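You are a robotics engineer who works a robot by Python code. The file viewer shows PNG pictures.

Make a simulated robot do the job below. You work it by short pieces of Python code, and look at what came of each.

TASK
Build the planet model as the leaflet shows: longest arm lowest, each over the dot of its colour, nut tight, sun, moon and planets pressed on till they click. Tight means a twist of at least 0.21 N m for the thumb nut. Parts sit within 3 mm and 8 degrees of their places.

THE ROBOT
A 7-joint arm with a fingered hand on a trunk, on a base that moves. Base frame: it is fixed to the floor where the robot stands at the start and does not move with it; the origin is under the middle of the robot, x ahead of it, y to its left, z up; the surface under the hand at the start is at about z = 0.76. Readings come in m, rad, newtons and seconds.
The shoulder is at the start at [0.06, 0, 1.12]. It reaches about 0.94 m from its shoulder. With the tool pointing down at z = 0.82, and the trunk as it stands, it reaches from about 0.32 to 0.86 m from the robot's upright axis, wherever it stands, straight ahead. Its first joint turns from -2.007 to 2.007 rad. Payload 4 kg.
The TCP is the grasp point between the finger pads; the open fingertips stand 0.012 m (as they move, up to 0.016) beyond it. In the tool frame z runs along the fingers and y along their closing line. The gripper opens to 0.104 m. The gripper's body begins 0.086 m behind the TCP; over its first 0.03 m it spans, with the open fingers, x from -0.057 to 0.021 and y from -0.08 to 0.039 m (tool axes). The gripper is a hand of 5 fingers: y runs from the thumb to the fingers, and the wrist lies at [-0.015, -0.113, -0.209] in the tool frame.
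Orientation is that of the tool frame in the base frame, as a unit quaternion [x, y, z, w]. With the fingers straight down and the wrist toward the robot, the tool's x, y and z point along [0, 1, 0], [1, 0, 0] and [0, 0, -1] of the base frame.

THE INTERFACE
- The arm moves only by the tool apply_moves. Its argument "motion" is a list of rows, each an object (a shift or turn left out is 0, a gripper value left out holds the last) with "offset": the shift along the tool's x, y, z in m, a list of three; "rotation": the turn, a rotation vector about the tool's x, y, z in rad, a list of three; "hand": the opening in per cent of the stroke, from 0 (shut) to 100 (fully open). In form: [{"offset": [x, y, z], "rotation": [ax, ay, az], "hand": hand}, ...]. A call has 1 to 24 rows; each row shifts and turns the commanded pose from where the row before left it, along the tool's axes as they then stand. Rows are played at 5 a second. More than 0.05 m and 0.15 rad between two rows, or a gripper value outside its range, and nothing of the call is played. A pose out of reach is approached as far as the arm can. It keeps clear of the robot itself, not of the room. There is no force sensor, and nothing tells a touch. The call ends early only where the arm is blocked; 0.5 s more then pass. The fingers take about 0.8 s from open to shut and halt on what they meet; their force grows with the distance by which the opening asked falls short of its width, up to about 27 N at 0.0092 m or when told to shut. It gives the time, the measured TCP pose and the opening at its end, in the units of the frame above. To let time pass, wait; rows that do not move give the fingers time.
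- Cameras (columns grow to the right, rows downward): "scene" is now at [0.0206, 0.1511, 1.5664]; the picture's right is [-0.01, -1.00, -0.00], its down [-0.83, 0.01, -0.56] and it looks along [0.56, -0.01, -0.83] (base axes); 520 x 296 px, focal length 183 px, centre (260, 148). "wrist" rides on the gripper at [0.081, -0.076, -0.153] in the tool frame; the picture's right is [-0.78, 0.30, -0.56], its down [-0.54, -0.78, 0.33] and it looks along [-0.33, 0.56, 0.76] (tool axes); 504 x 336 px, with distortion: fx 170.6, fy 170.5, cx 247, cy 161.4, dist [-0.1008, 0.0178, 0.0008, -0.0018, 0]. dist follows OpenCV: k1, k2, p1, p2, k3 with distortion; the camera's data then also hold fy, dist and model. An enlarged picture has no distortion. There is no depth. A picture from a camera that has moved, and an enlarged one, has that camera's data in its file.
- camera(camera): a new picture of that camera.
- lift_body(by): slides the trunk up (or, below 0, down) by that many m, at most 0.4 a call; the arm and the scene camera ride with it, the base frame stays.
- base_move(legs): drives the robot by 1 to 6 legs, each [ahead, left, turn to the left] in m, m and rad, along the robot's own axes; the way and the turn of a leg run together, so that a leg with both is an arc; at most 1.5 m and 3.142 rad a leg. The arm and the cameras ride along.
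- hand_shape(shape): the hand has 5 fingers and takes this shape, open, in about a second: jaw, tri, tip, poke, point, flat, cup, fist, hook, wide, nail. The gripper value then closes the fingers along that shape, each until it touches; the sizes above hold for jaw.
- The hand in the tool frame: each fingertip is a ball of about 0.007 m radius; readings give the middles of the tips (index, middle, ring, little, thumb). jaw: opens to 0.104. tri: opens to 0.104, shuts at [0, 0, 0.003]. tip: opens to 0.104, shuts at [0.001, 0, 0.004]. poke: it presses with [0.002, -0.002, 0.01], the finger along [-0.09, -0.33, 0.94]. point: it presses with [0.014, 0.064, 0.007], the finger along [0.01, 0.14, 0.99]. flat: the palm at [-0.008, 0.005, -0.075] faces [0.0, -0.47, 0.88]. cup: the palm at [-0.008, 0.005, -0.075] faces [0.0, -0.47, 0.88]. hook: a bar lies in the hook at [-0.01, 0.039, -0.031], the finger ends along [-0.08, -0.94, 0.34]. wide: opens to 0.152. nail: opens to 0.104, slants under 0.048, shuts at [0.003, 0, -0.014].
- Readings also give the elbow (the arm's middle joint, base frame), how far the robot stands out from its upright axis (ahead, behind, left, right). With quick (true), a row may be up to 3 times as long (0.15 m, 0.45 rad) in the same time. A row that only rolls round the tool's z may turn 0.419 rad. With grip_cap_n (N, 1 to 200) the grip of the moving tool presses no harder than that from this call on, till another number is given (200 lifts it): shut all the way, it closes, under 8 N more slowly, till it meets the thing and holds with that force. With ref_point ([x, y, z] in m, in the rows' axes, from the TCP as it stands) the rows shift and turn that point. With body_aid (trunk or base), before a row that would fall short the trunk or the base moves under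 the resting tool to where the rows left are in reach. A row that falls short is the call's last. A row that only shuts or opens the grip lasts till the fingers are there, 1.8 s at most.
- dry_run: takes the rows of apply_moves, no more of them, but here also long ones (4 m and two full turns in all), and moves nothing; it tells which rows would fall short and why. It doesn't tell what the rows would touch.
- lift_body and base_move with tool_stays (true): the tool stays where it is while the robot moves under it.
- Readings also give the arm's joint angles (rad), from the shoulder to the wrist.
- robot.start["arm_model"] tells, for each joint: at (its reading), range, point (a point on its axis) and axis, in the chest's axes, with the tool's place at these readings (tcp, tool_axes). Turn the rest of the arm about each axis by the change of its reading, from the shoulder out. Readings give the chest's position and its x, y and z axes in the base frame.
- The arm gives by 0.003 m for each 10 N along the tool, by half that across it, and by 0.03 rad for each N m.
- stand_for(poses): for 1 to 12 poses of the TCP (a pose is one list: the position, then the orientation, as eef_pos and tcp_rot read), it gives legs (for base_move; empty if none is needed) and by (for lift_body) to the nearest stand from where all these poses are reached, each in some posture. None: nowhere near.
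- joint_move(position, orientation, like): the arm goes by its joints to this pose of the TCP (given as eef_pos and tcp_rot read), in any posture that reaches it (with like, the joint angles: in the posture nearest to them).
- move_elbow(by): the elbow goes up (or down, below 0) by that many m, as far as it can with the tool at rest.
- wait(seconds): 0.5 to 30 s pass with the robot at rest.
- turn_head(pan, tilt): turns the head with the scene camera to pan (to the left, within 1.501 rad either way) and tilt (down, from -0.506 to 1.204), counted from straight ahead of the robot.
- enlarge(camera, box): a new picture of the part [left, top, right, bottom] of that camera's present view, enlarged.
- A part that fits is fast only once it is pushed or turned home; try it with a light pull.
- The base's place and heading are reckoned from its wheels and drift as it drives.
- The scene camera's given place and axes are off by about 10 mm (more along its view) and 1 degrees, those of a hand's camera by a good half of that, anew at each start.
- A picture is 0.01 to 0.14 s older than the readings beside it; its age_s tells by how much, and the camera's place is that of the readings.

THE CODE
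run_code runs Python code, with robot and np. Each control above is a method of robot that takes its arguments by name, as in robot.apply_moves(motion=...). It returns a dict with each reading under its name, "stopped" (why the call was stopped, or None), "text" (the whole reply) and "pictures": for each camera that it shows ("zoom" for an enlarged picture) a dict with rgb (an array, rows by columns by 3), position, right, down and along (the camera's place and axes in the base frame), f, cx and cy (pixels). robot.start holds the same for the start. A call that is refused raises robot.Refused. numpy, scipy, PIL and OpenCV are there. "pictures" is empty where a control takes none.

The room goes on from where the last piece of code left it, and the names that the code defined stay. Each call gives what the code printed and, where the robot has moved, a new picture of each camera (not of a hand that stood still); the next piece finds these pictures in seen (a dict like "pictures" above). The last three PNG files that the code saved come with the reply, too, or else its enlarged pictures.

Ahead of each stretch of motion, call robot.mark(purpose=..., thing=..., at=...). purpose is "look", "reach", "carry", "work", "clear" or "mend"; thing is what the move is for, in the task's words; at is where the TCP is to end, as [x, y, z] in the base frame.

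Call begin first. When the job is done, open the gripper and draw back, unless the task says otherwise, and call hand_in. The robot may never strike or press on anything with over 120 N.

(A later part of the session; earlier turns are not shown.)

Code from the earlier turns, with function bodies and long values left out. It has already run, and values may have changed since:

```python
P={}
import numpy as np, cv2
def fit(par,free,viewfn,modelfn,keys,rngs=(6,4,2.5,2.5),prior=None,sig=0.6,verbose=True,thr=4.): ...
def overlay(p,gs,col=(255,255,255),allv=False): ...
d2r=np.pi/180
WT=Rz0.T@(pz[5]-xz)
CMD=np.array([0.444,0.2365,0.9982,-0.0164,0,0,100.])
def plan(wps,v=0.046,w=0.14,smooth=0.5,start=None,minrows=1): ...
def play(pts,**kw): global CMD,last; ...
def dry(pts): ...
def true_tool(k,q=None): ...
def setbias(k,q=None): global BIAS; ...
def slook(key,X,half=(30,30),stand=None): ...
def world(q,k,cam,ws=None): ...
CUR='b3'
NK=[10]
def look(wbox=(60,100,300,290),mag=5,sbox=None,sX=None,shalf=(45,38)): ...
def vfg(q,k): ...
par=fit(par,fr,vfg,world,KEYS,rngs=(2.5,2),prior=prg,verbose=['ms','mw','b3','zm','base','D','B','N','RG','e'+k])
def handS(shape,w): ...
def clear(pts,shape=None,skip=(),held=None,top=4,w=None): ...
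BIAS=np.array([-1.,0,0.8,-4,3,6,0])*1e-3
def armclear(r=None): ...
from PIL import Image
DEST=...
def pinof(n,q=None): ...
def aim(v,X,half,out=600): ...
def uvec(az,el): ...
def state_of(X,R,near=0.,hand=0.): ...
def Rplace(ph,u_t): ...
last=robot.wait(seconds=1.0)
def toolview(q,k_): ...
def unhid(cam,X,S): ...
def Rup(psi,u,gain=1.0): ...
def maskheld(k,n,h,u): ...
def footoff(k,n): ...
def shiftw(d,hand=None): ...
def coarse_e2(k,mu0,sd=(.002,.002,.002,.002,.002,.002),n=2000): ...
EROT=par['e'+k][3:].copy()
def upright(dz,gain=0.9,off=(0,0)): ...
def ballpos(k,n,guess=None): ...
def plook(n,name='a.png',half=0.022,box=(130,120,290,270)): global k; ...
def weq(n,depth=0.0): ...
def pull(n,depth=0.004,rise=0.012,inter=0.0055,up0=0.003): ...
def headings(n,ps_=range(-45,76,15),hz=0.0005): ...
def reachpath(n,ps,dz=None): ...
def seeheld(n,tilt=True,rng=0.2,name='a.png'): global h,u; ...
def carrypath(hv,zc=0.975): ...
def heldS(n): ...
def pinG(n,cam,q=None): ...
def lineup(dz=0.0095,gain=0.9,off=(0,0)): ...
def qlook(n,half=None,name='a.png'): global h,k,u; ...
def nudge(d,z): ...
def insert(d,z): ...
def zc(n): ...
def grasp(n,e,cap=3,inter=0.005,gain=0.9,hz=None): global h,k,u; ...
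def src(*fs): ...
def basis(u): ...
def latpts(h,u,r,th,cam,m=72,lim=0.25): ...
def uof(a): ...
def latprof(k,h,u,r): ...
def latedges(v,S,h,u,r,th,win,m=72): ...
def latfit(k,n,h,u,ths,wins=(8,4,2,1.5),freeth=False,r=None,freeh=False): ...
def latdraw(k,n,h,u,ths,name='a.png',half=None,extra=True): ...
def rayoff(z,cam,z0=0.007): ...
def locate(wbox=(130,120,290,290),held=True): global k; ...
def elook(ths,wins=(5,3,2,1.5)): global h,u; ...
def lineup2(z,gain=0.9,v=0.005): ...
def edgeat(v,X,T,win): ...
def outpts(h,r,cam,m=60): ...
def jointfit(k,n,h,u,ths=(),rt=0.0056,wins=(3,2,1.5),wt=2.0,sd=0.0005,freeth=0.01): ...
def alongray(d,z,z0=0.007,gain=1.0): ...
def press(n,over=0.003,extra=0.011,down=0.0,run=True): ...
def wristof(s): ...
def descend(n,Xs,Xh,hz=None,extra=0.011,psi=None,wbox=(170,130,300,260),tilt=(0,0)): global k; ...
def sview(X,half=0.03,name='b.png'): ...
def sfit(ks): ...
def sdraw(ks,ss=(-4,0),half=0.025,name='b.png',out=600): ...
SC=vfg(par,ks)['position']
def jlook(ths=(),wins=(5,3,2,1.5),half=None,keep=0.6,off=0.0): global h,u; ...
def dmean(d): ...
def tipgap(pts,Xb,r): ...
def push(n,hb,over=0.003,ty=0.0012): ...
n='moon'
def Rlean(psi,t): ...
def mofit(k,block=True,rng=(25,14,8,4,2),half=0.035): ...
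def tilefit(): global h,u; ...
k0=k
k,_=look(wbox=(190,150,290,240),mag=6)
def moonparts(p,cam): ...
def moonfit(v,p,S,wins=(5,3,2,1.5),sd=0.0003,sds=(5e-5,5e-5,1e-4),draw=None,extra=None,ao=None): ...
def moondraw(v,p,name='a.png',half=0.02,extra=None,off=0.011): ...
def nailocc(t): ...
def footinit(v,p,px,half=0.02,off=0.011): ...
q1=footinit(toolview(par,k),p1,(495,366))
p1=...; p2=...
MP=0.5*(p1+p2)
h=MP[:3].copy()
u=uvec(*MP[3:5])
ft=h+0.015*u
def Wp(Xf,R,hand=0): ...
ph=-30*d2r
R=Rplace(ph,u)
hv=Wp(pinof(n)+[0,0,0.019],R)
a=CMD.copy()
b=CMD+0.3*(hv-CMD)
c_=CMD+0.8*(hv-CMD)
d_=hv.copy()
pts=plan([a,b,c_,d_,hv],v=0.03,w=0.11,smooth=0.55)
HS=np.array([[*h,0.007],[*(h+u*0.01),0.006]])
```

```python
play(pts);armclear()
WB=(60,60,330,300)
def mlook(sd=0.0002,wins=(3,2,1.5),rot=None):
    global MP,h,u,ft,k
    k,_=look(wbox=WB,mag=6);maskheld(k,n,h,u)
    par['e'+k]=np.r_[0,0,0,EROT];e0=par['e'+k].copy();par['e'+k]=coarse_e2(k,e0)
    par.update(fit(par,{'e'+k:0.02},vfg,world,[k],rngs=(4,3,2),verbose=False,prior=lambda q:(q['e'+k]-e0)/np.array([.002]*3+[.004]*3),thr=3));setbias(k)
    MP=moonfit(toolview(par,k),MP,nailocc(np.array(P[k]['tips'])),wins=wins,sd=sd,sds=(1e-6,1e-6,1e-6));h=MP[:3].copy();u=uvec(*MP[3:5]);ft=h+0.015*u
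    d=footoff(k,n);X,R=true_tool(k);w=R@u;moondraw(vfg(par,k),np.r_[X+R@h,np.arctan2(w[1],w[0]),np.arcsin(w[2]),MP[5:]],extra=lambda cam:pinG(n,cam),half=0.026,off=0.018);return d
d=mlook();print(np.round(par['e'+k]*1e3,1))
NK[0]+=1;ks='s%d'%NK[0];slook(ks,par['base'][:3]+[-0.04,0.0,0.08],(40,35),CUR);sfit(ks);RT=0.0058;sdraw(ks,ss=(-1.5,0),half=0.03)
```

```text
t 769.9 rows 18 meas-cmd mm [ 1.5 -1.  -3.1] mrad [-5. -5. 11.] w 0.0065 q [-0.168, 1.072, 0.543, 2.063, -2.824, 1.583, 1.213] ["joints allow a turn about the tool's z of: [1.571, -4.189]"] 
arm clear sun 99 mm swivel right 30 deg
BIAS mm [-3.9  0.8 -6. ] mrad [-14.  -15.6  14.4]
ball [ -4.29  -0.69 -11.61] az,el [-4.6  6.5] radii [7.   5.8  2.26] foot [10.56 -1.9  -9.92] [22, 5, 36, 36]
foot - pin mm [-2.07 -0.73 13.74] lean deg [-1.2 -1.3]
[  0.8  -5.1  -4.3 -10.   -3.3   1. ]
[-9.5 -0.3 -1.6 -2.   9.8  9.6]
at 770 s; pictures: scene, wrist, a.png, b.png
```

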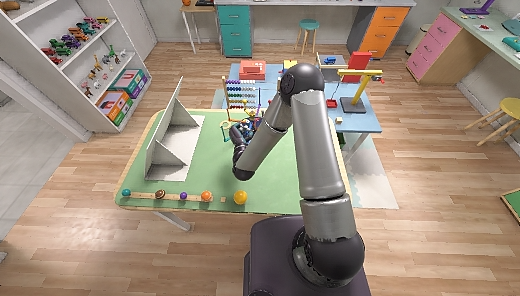

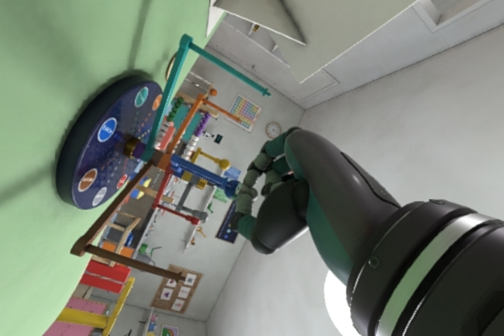

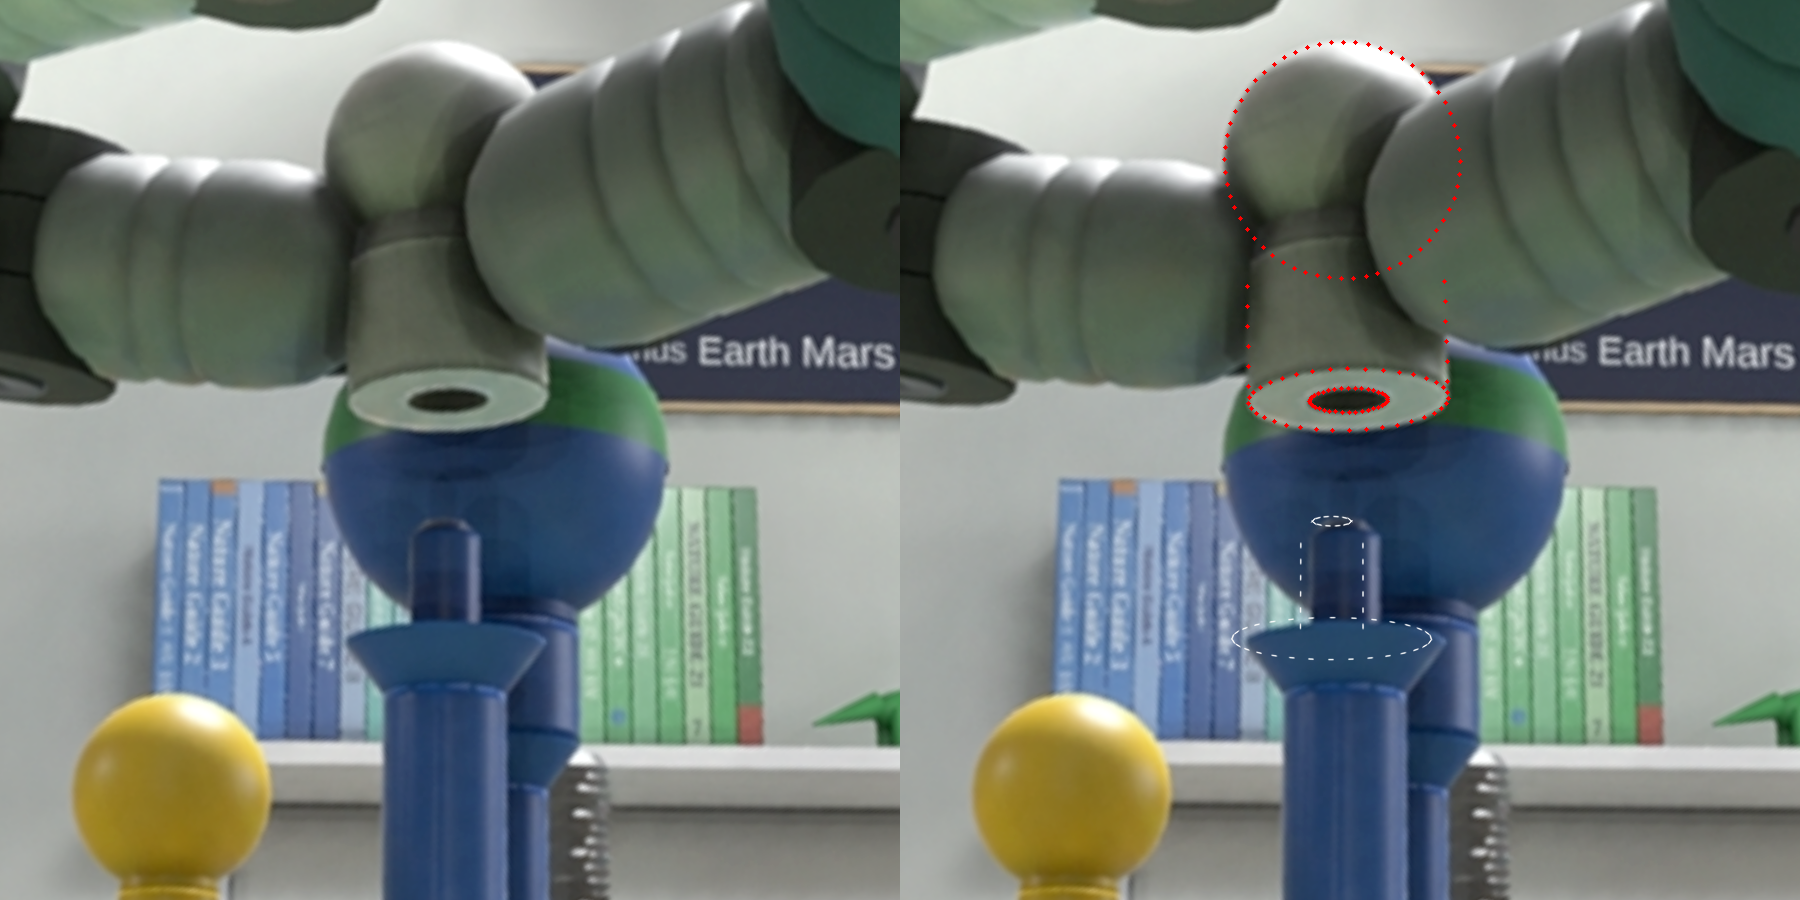

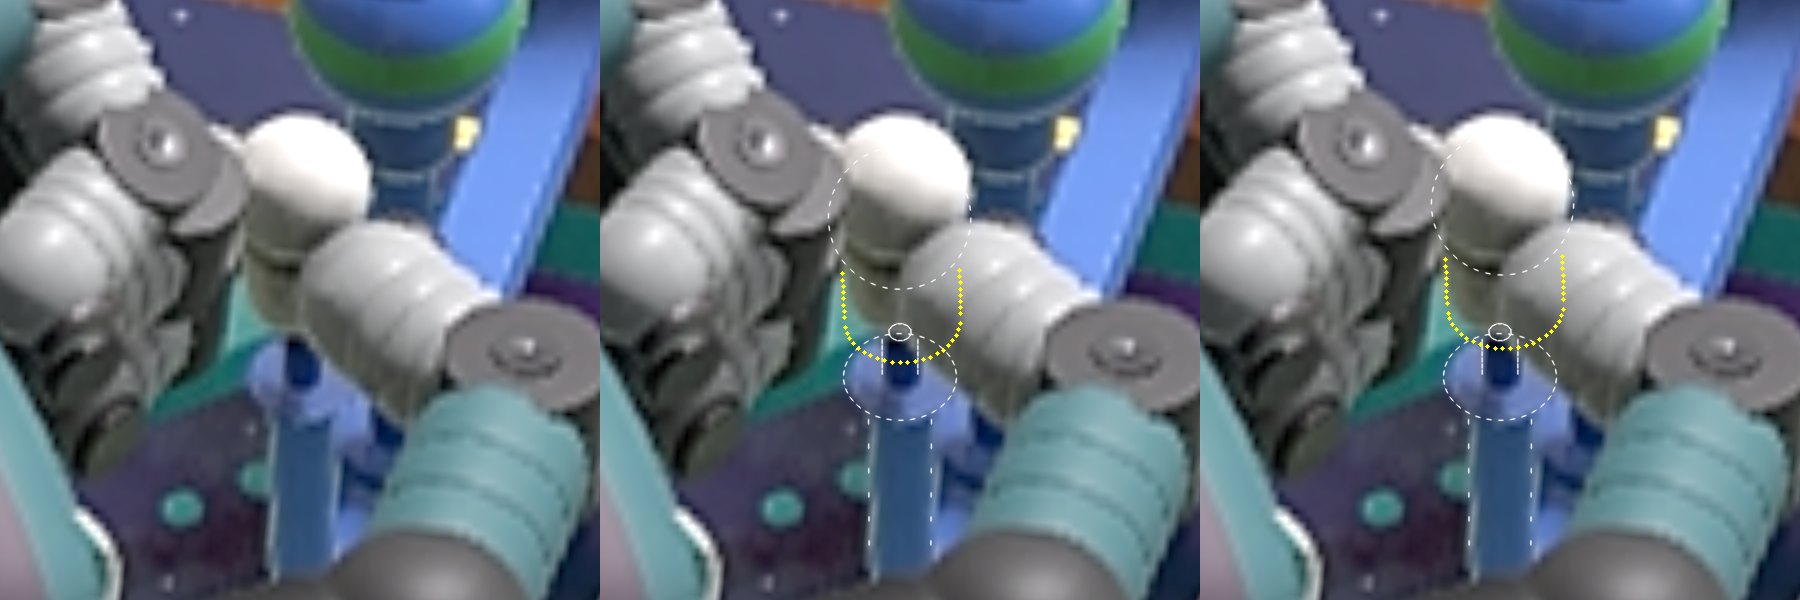

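```python
e0=np.r_[0,0,0,EROT]
for it in range(2):
    par.update(fit(par,{'e'+k:0.02},vfg,world,[k],rngs=(10,6,4,3,2),verbose=['e'+k] if it else False,prior=lambda q:(q['e'+k]-e0)/np.array([.004]*3+[.01]*3),thr=3))
setbias(k);d=footoff(k,n)
v=vfg(par,k);c=aim(v,par['base'][:3]+[-0.08,0.02,0.08],0.12,1500);Image.fromarray(overlay(c,world(par,k,c['position']))).save('a.png');sdraw(ks,ss=(0,1.5),half=0.03)
```

```text
n {'w285': 1147} med|r| 0.47
  ew285 [ 0.0015 -0.0062 -0.004  -0.0124 -0.0057 -0.0018] sd [0.0001 0.0001 0.0001 0.0003 0.0003 0.0002]
BIAS mm [-3.8  1.5 -5.9] mrad [-16.  -20.8  17.3]
foot - pin mm [-1.96  0.03 13.82] lean deg [-1.3 -1.4]
at 770 s; pictures: a.png, b.png
```

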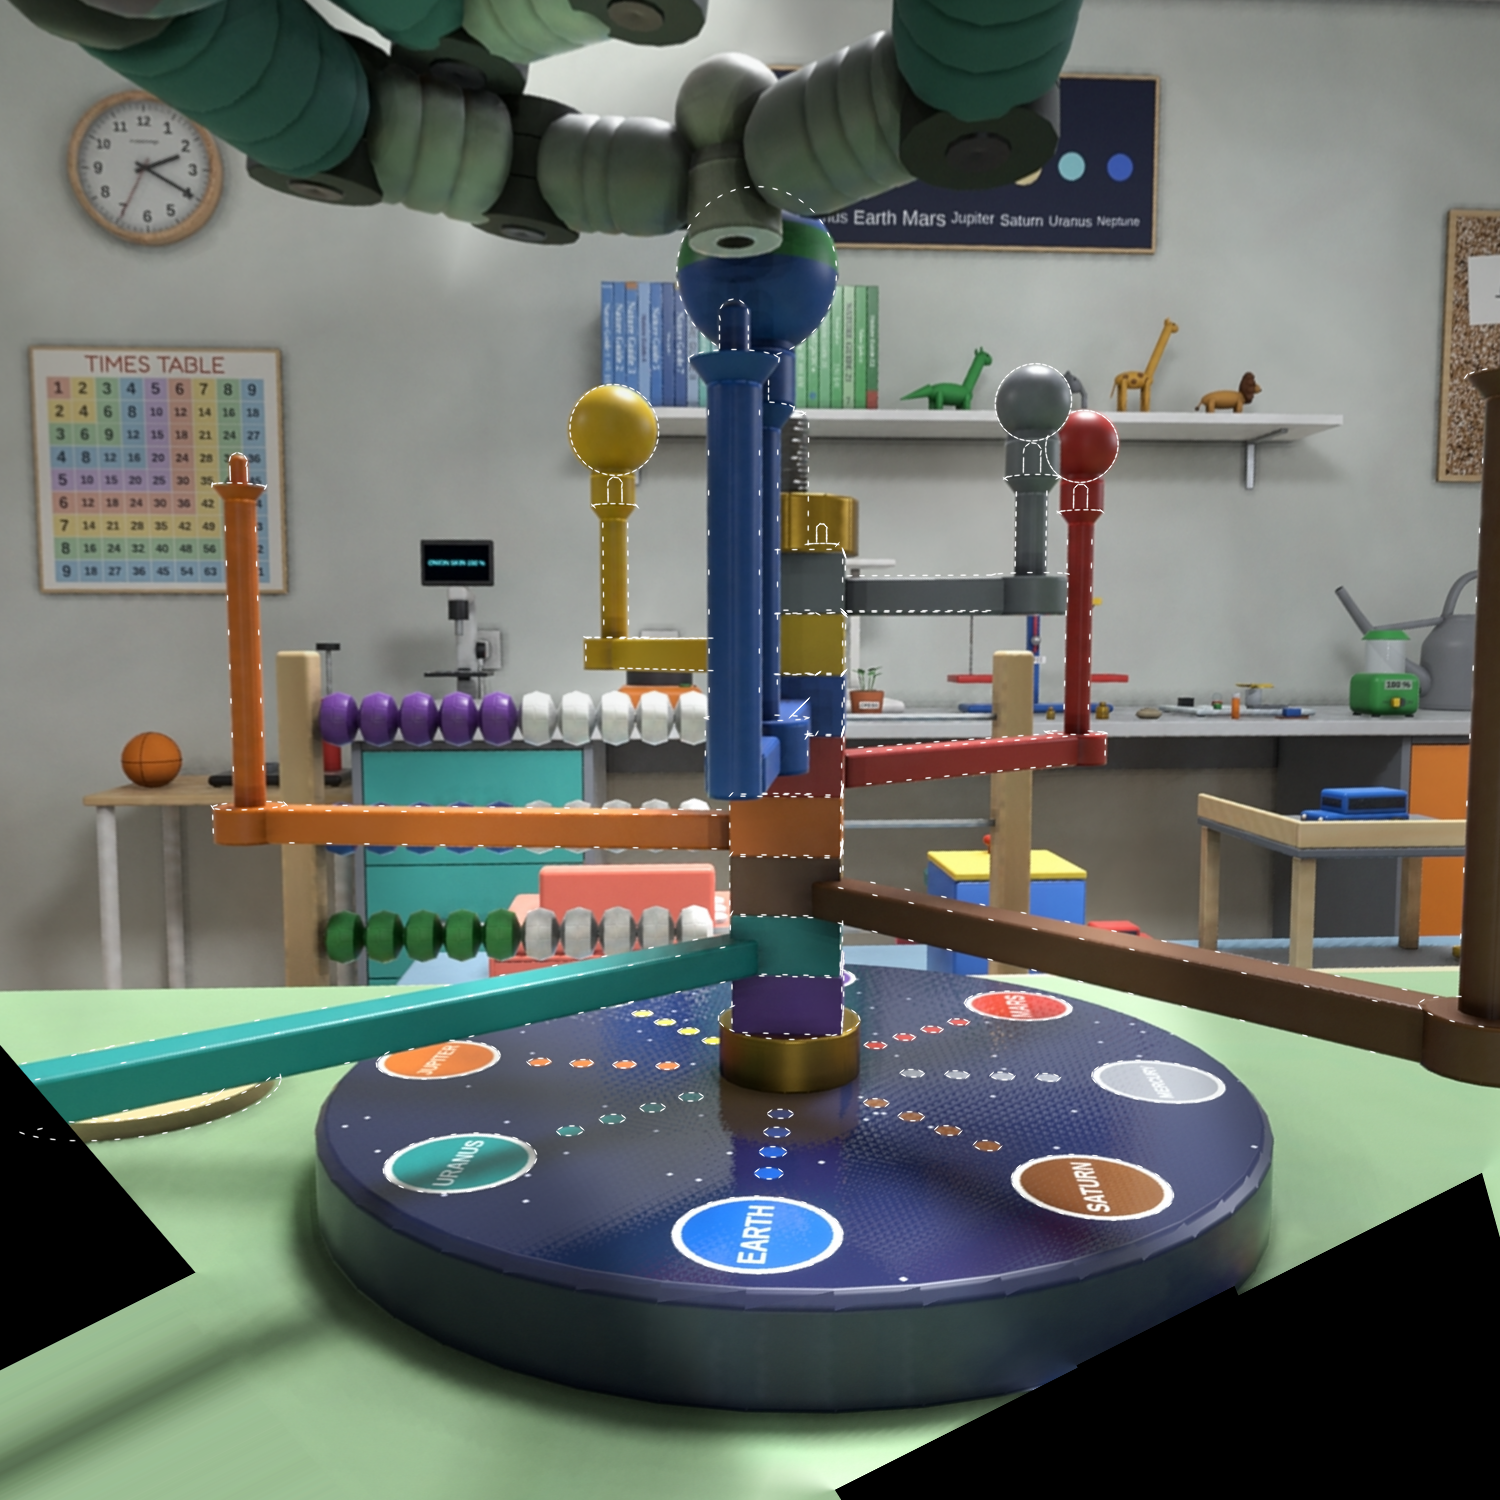

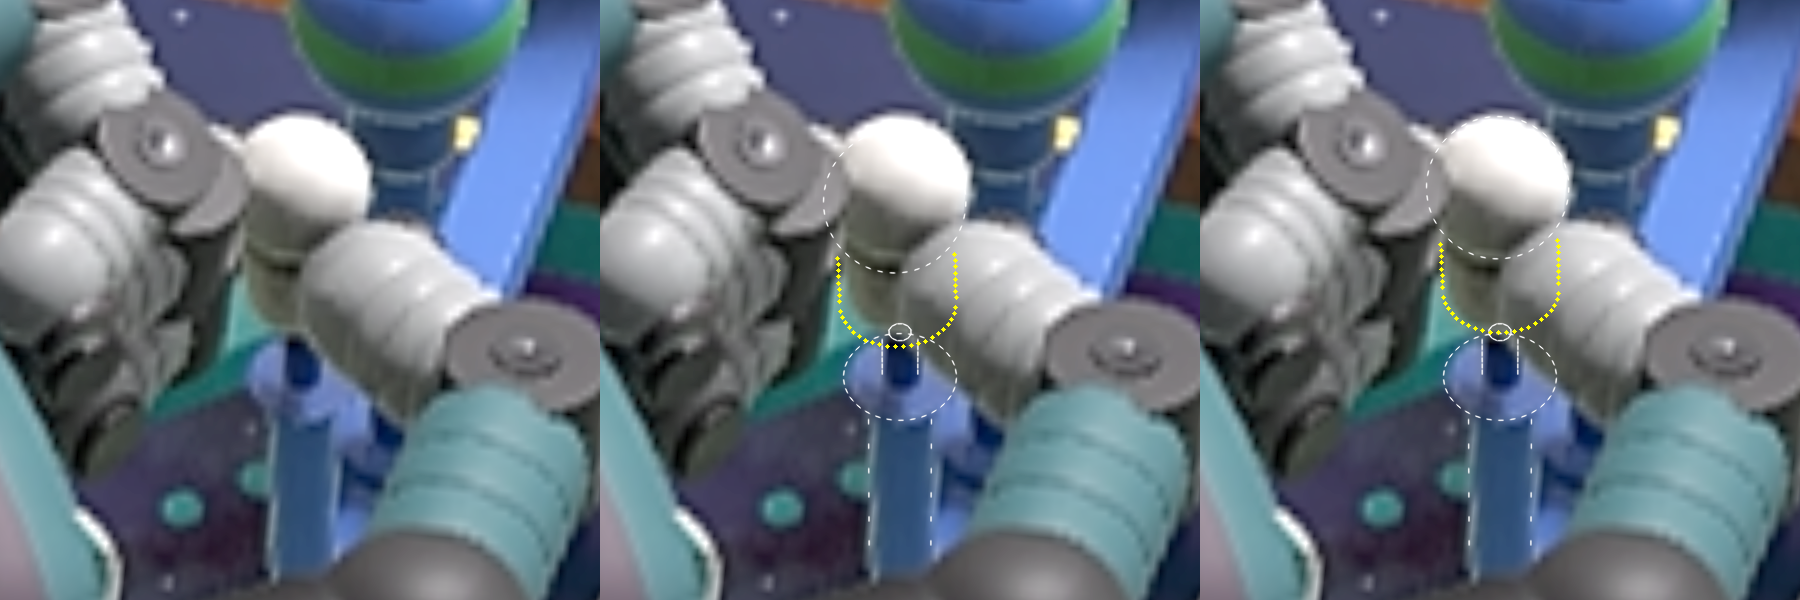

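```python
vt=toolview(par,k);a=h-vt['position'];a/=np.linalg.norm(a);MP[:3]+=0.0015*a;h=MP[:3].copy();ft=h+0.015*u
d=footoff(k,n);EW=par['e'+k].copy()
def mlook(sd=0.00003,wins=(3,2,1.5),scene=True):
    global MP,h,u,ft,k,ks,EW
    k,_=look(wbox=WB,mag=6);maskheld(k,n,h,u)
    par['e'+k]=EW.copy();par['e'+k]=coarse_e2(k,EW);e0=EW.copy()
    par.update(fit(par,{'e'+k:0.02},vfg,world,[k],rngs=(10,6,4,3,2),verbose=False,prior=lambda q:(q['e'+k]-e0)/np.array([.003]*3+[.006]*3),thr=3));setbias(k);EW=par['e'+k].copy()
    MP=moonfit(toolview(par,k),MP,nailocc(np.array(P[k]['tips'])),wins=wins,sd=sd,sds=(1e-6,1e-4,1e-4));MP[5:]=[0.007,0.0058,0.00226];h=MP[:3].copy();u=uvec(*MP[3:5]);ft=h+0.015*u
    d=footoff(k,n);X,R=true_tool(k);w=R@u;moondraw(vfg(par,k),np.r_[X+R@h,np.arctan2(w[1],w[0]),np.arcsin(w[2]),MP[5:]],extra=lambda cam:pinG(n,cam),half=0.022,off=0.015)
    if scene: NK[0]+=1;ks='s%d'%NK[0];slook(ks,par['base'][:3]+[-0.04,0.0,0.08],(40,35),CUR);sfit(ks);sdraw(ks,ss=(0,1),half=0.022)
    return d
nudge(d,0.0083)
d=mlook();BL=[BIAS.copy()]
```

```text
foot - pin mm [-0.58 -0.14 14.37] lean deg [-1.3 -1.4]
t 770.9 rows 2 meas-cmd mm [ 2.1 -1.3 -1.2] mrad [-5. -5. 11.] w 0.0065 q [-0.22, 1.056, 0.485, 2.054, -2.798, 1.567, 1.262] ["joints allow a turn about the tool's z of: [1.571, -4.189]"] 
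BIAS mm [-3.   2.  -4.3] mrad [-16.  -20.3  17.3]
ball [ -4.89  -0.04 -10.39] az,el [-4.7  6.9] radii [7.   5.9  2.25] foot [ 9.96 -1.26 -8.58] [22, 5, 35, 36]
foot - pin mm [0.95 0.42 9.82] lean deg [-0.9 -1.6]
[-8.5 -0.7 -2.6 -2.5  9.1  8.7]
at 771 s; pictures: scene, wrist, a.png, b.png
```

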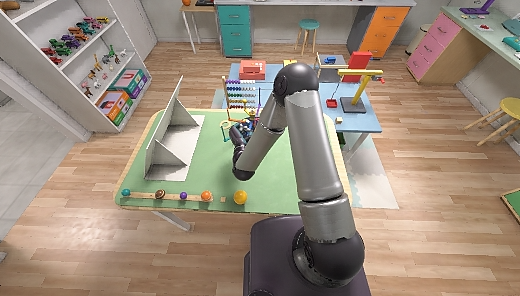

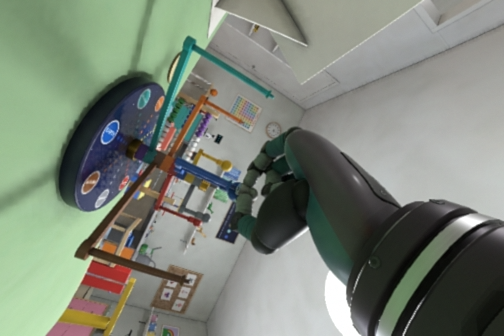

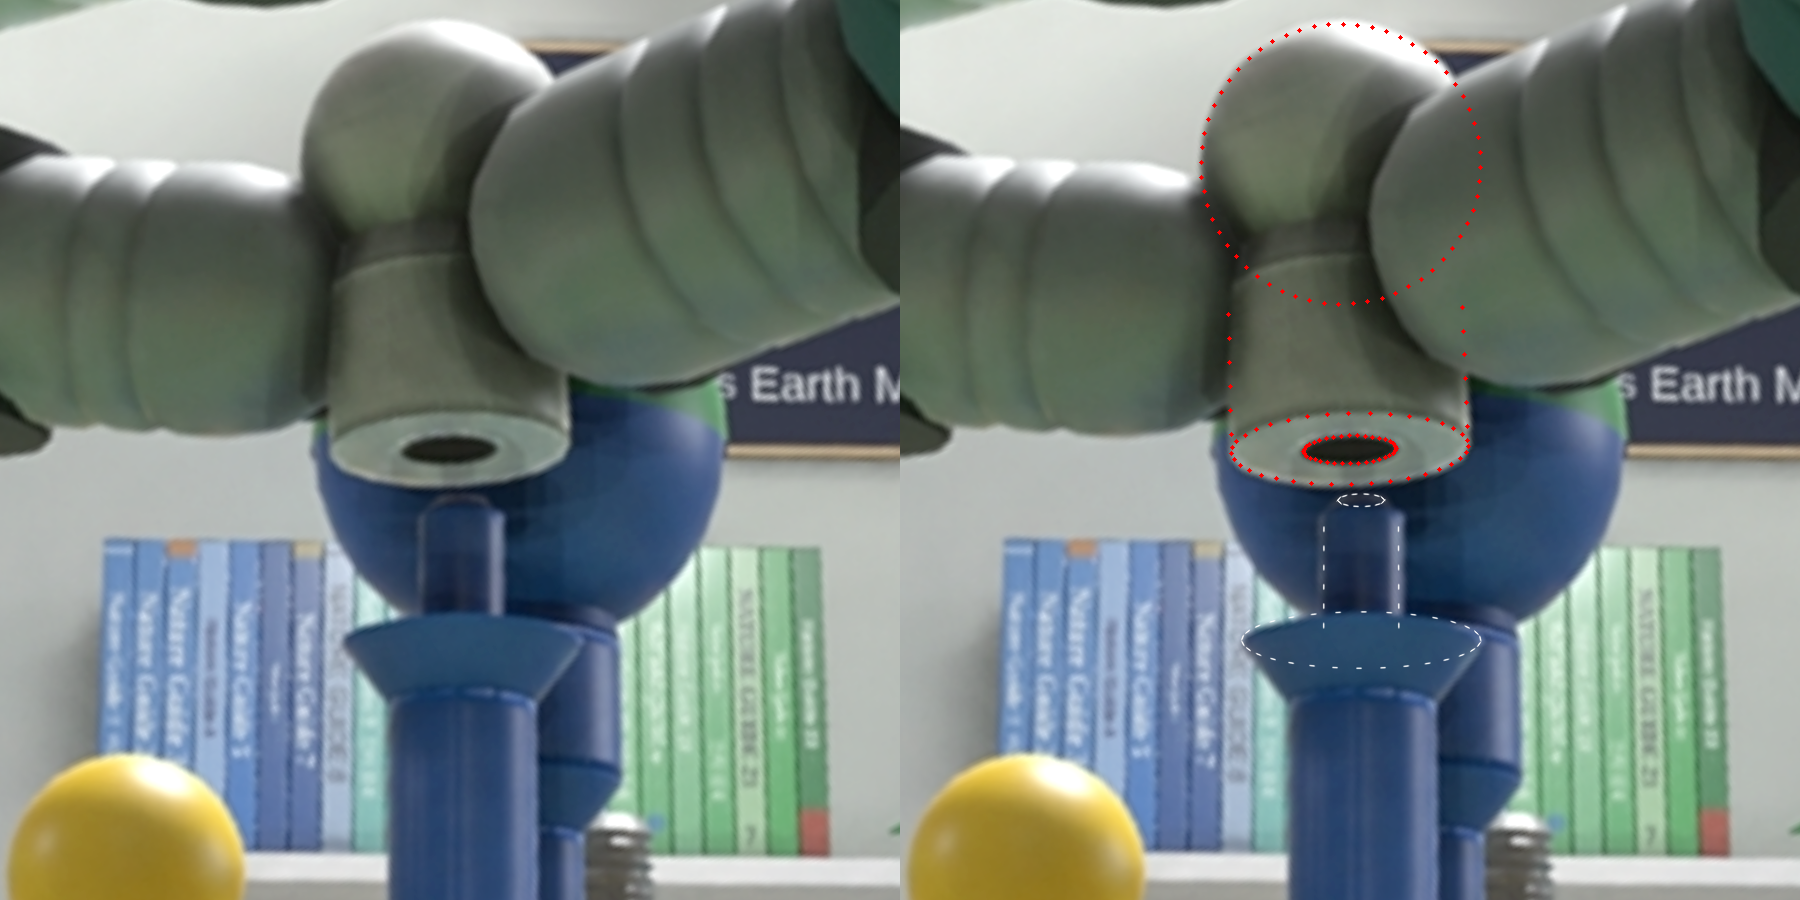

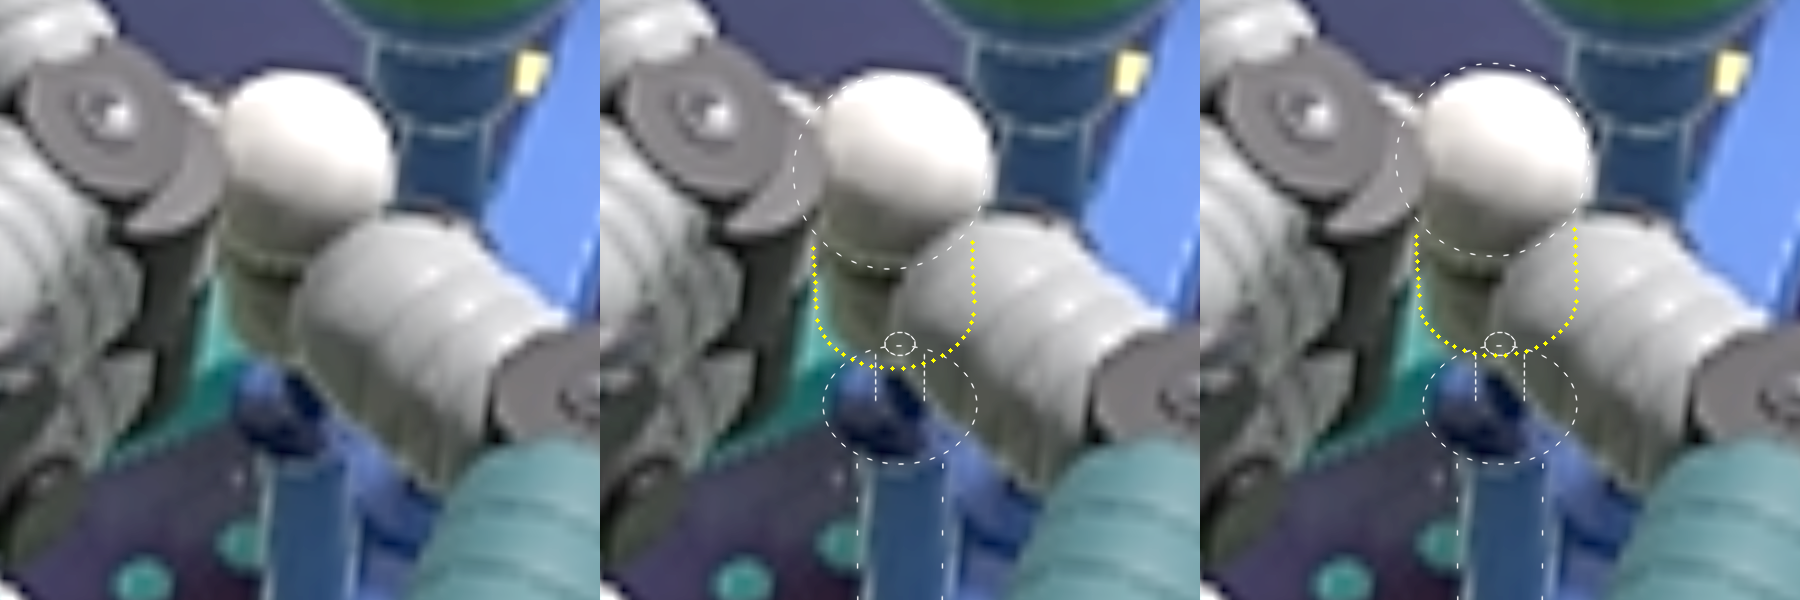

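```python
nudge(d*[0.8,1,1]+[0,0.00005,0],0.0078)
d=mlook();BL.append(BIAS.copy())
```

```text
t 771.8 rows 2 meas-cmd mm [ 2.2 -1.7 -1.4] mrad [-5. -7. 11.] w 0.0065 q [-0.274, 1.04, 0.424, 2.053, -2.77, 1.553, 1.311] ["joints allow a turn about the tool's z of: [1.571, -4.189]"] 
BIAS mm [-2.4  2.3 -4.6] mrad [-16.  -20.8  16.8]
ball [ -4.92  -0.06 -10.4 ] az,el [-4.5  7.2] radii [7.   5.91 2.24] foot [ 9.92 -1.24 -8.53] [23, 5, 32, 32]
foot - pin mm [0.88 0.27 7.53] lean deg [-0.6 -1.7]
[-8.4 -0.9 -2.9 -2.6  9.1  8.1]
at 772 s; pictures: scene, wrist, a.png, b.png
```

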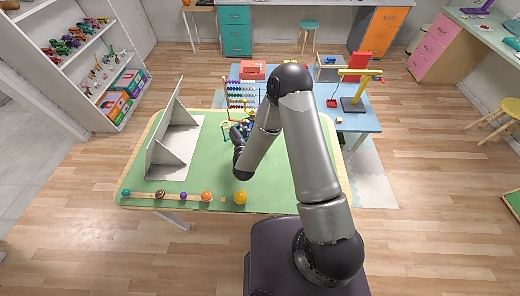

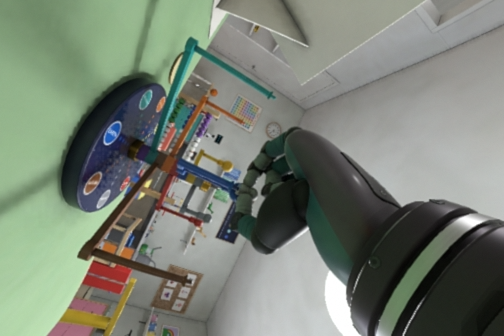

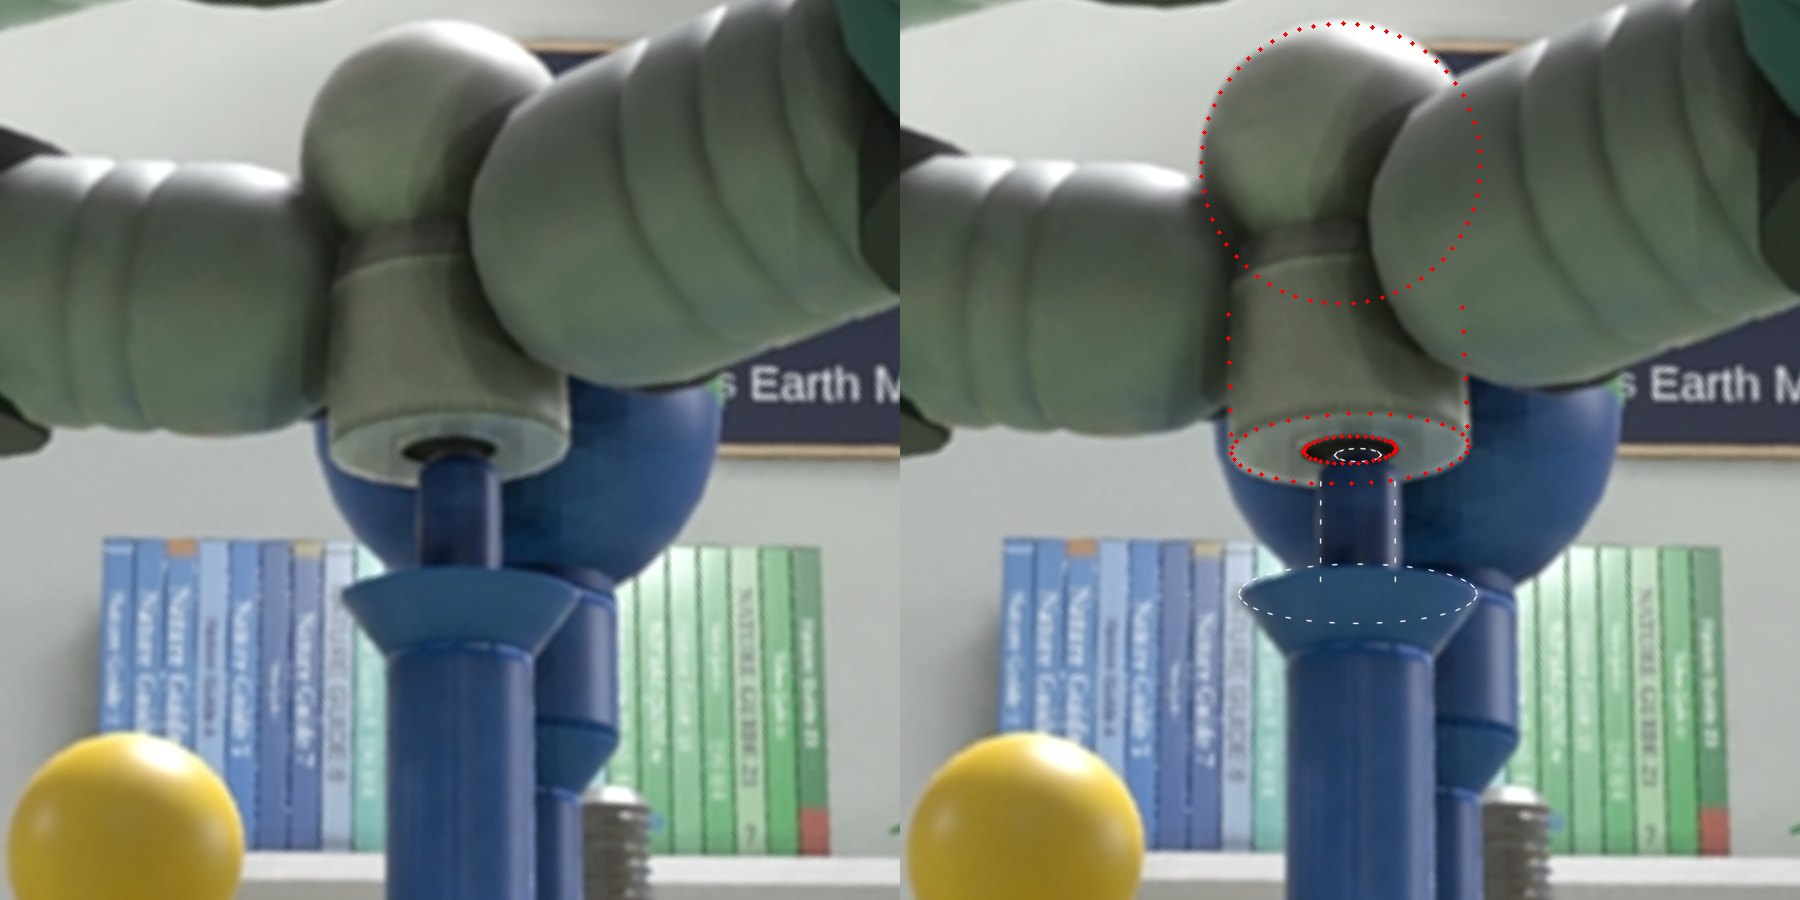

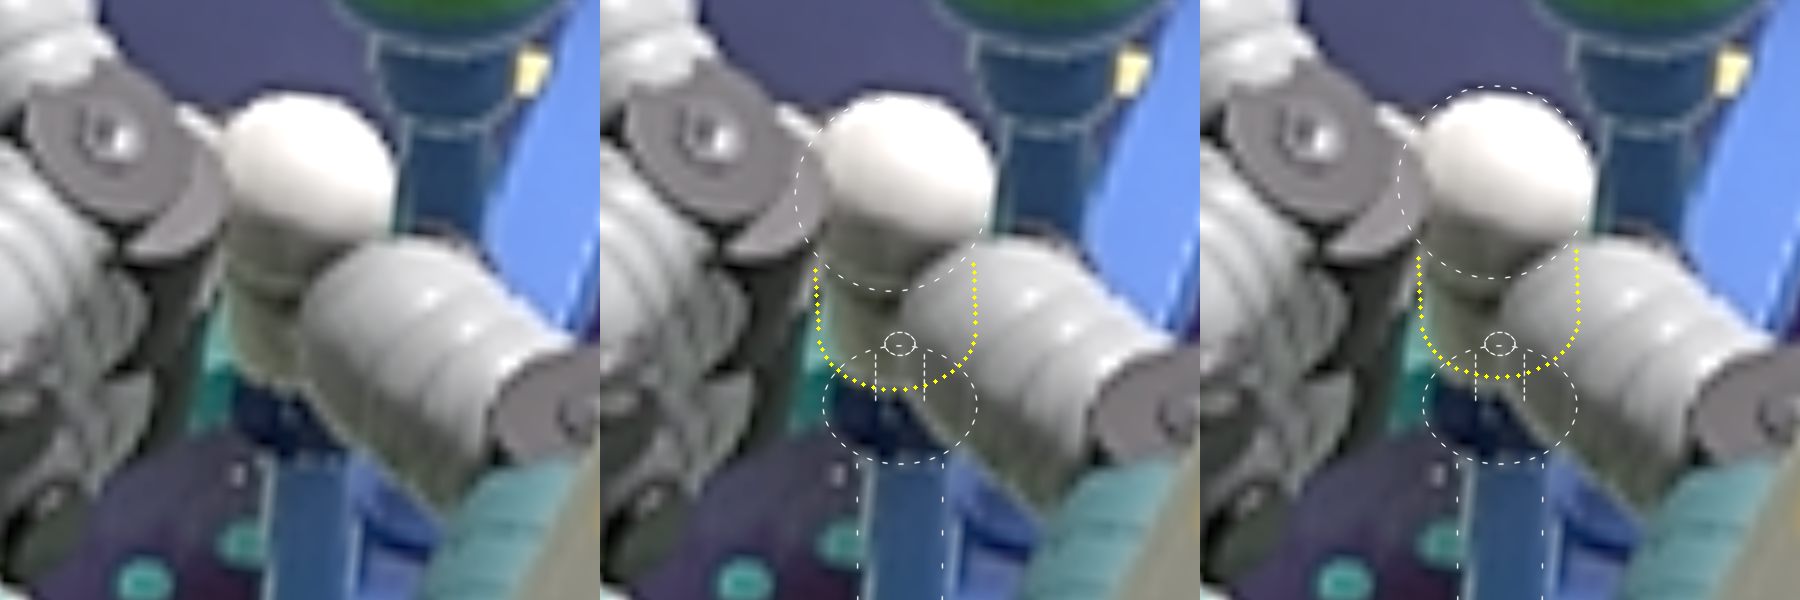

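```python
insert(d+[0.0001,0.0002,0],0.0054)
d=mlook(scene=False);BL.append(BIAS.copy())
```

```text
t 773.0 rows 3 meas-cmd mm [ 1.4 -0.  -0.7] mrad [-5. -5. 11.] w 0.0065 q [-0.328, 1.026, 0.365, 2.054, -2.742, 1.541, 1.361] ["joints allow a turn about the tool's z of: [1.571, -4.189]"] 
BIAS mm [-2.9  2.  -3.8] mrad [-15.6 -19.5  16.9]
ball [ -5.16  -0.05 -10.54] az,el [-4.2  8.8] radii [7.   5.95 2.25] foot [ 9.62 -1.13 -8.26] [22, 4, 32, 27]
foot - pin mm [-0.3  -0.55  6.5 ] lean deg [ 1.  -2.1]
at 773 s; pictures: scene, wrist, a.png
```

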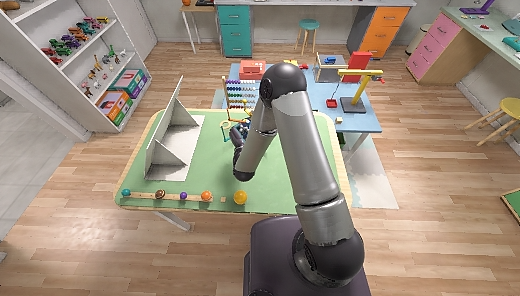

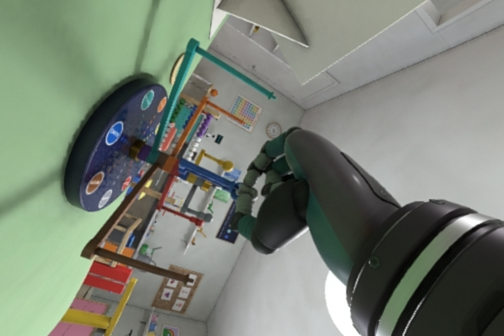

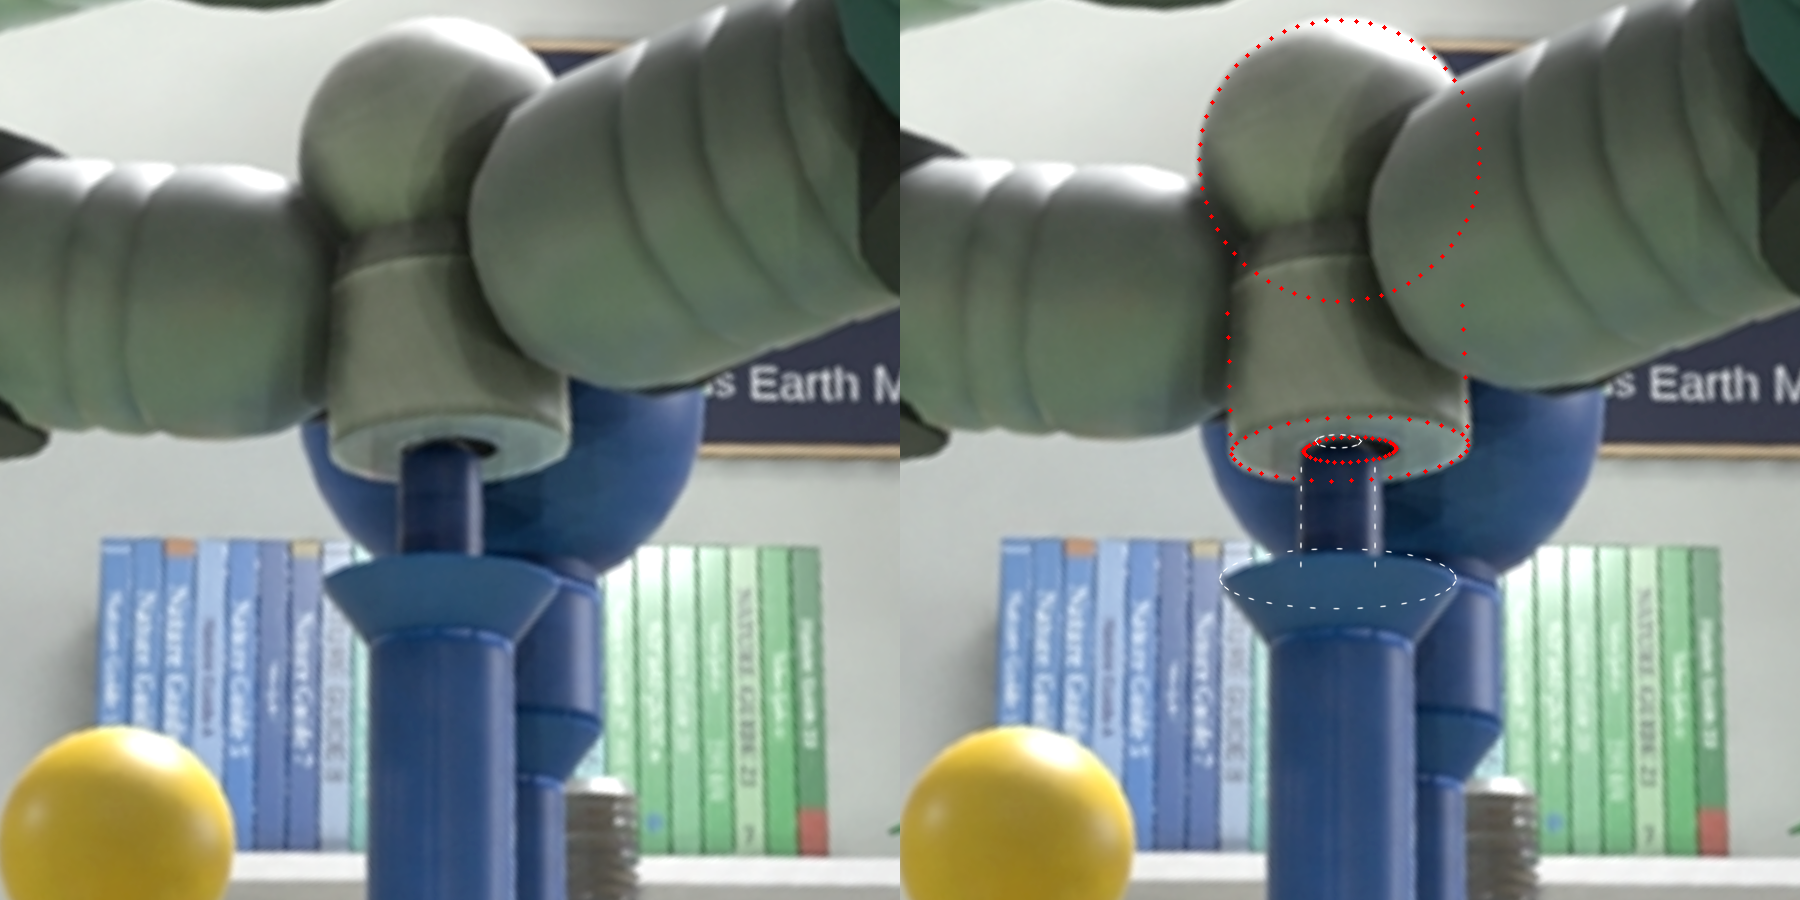

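```python
play(np.vstack([CMD,shiftw([0.0003,0.0005,0.0]),shiftw([0.0003,0.0005,-0.0008]),shiftw([0.0003,0.0005,-0.002])]))
d=mlook(scene=False);BL.append(BIAS.copy())
```

```text
t 773.9 rows 3 meas-cmd mm [ 1.  -1.  -0.5] mrad [ -7. -11.  15.] w 0.0065 q [-0.328, 1.033, 0.365, 2.051, -2.744, 1.545, 1.363] ["joints allow a turn about the tool's z of: [1.571, -4.189]"] 
BIAS mm [-3.2  1.7 -3.9] mrad [-15.9 -20.4  17.9]
ball [ -5.2   -0.01 -10.59] az,el [-4.  10.4] radii [7.   5.94 2.23] foot [ 9.52 -1.04 -7.87] [21, 3, 23, 30]
foot - pin mm [ 0.04 -0.49  4.47] lean deg [ 2.4 -2.9]
at 774 s; pictures: scene, wrist, a.png
```

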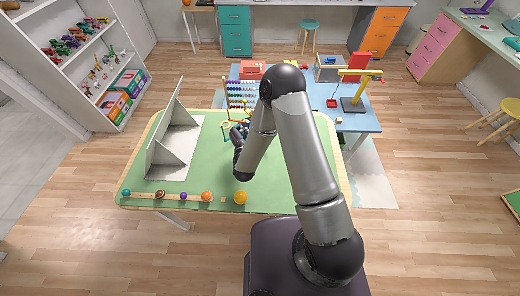

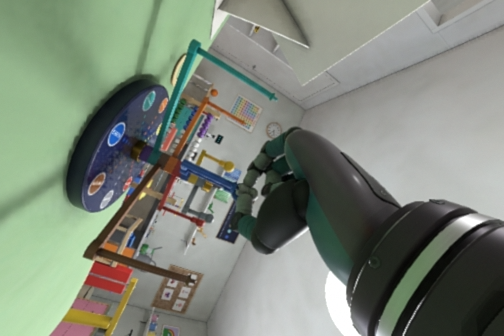

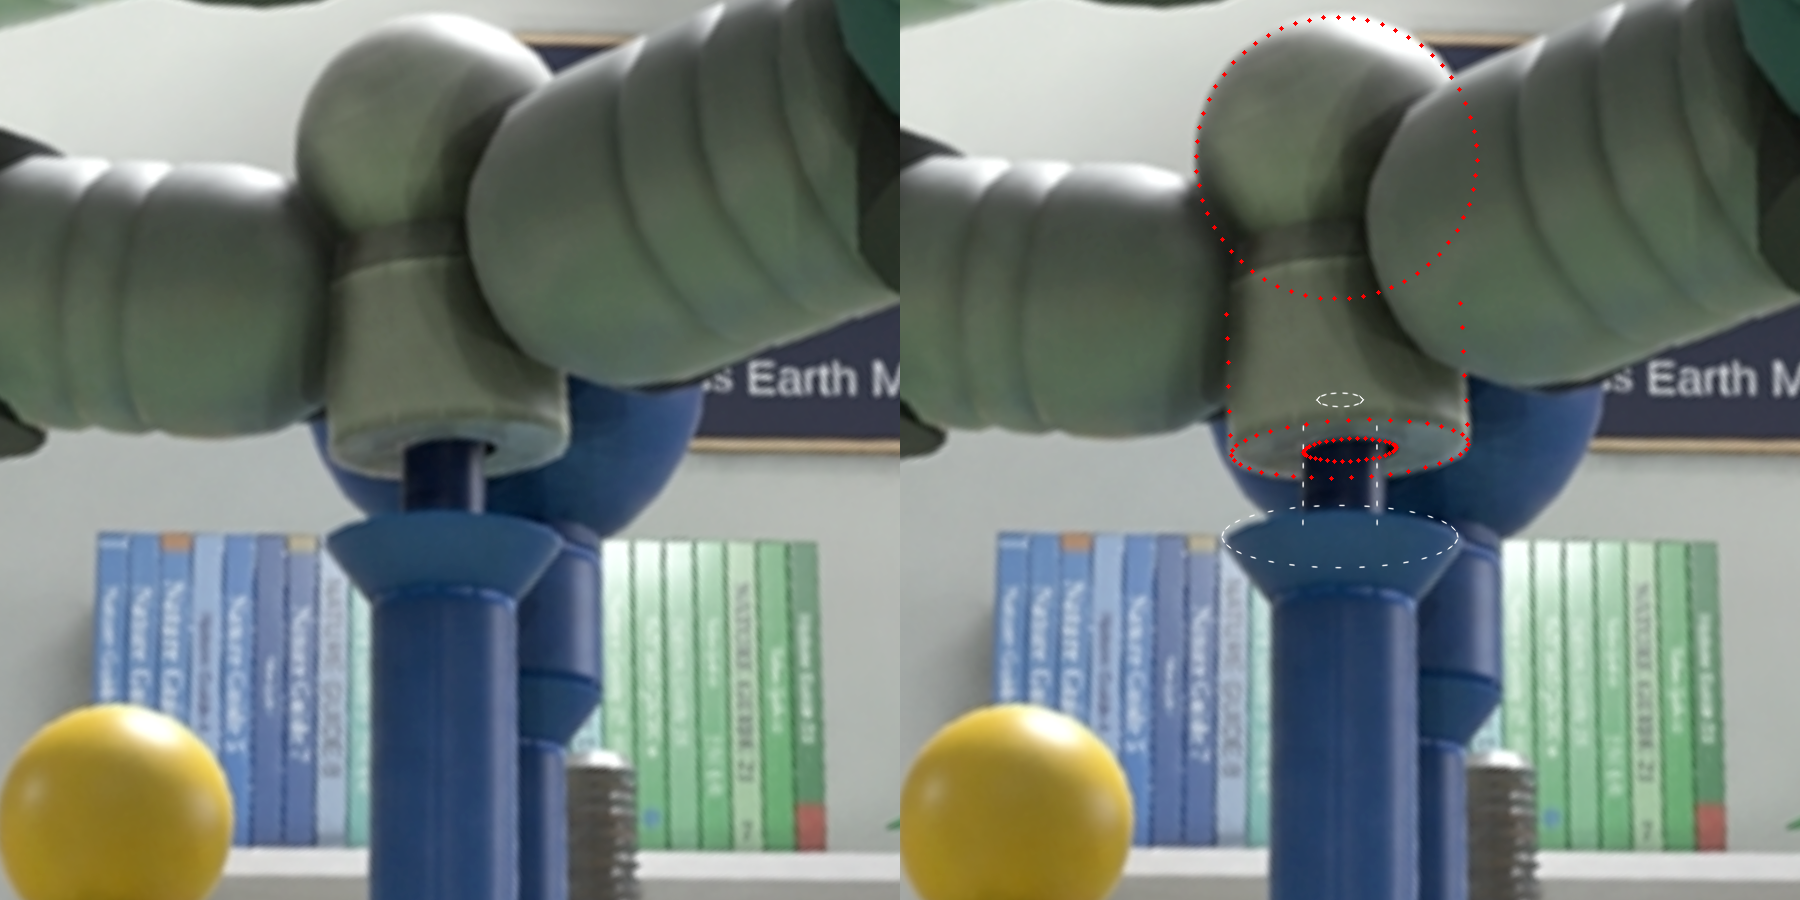

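```python
robot.mark(purpose='work',thing='moon',at=[float(x) for x in CMD[:3]-[0,0,0.006]])
play(np.vstack([CMD,shiftw([0.0004,0.0002,-0.0015]),shiftw([0.0005,0.0002,-0.003]),shiftw([0.0005,0.0002,-0.0045]),shiftw([0.0005,0.0002,-0.006])]))
d=mlook(scene=False,wins=(6,4,2,1.5));print(np.array(last['fingertips'])[[0,4]])
```

```text
t 775.0 rows 4 meas-cmd mm [ 1.5 -0.   0.3] mrad [-5. -5. 11.] w 0.0065 q [-0.333, 1.049, 0.361, 2.042, -2.747, 1.55, 1.367] ["joints allow a turn about the tool's z of: [1.571, -4.189]"] 
BIAS mm [-3.4  2.3 -2.5] mrad [-16.3 -20.8  17.3]
ball [ -4.83   0.53 -10.65] az,el [-9.1  6.1] radii [7.   5.8  2.26] foot [ 9.9  -1.83 -9.07] [11, 6, 26, 2]
foot - pin mm [-1.08  0.31 -0.47] lean deg [-3.9 -5. ]
[[ 0.0049  0.0089 -0.0141]
 [ 0.0011 -0.013  -0.0155]]
at 775 s; pictures: scene, wrist, a.png
```

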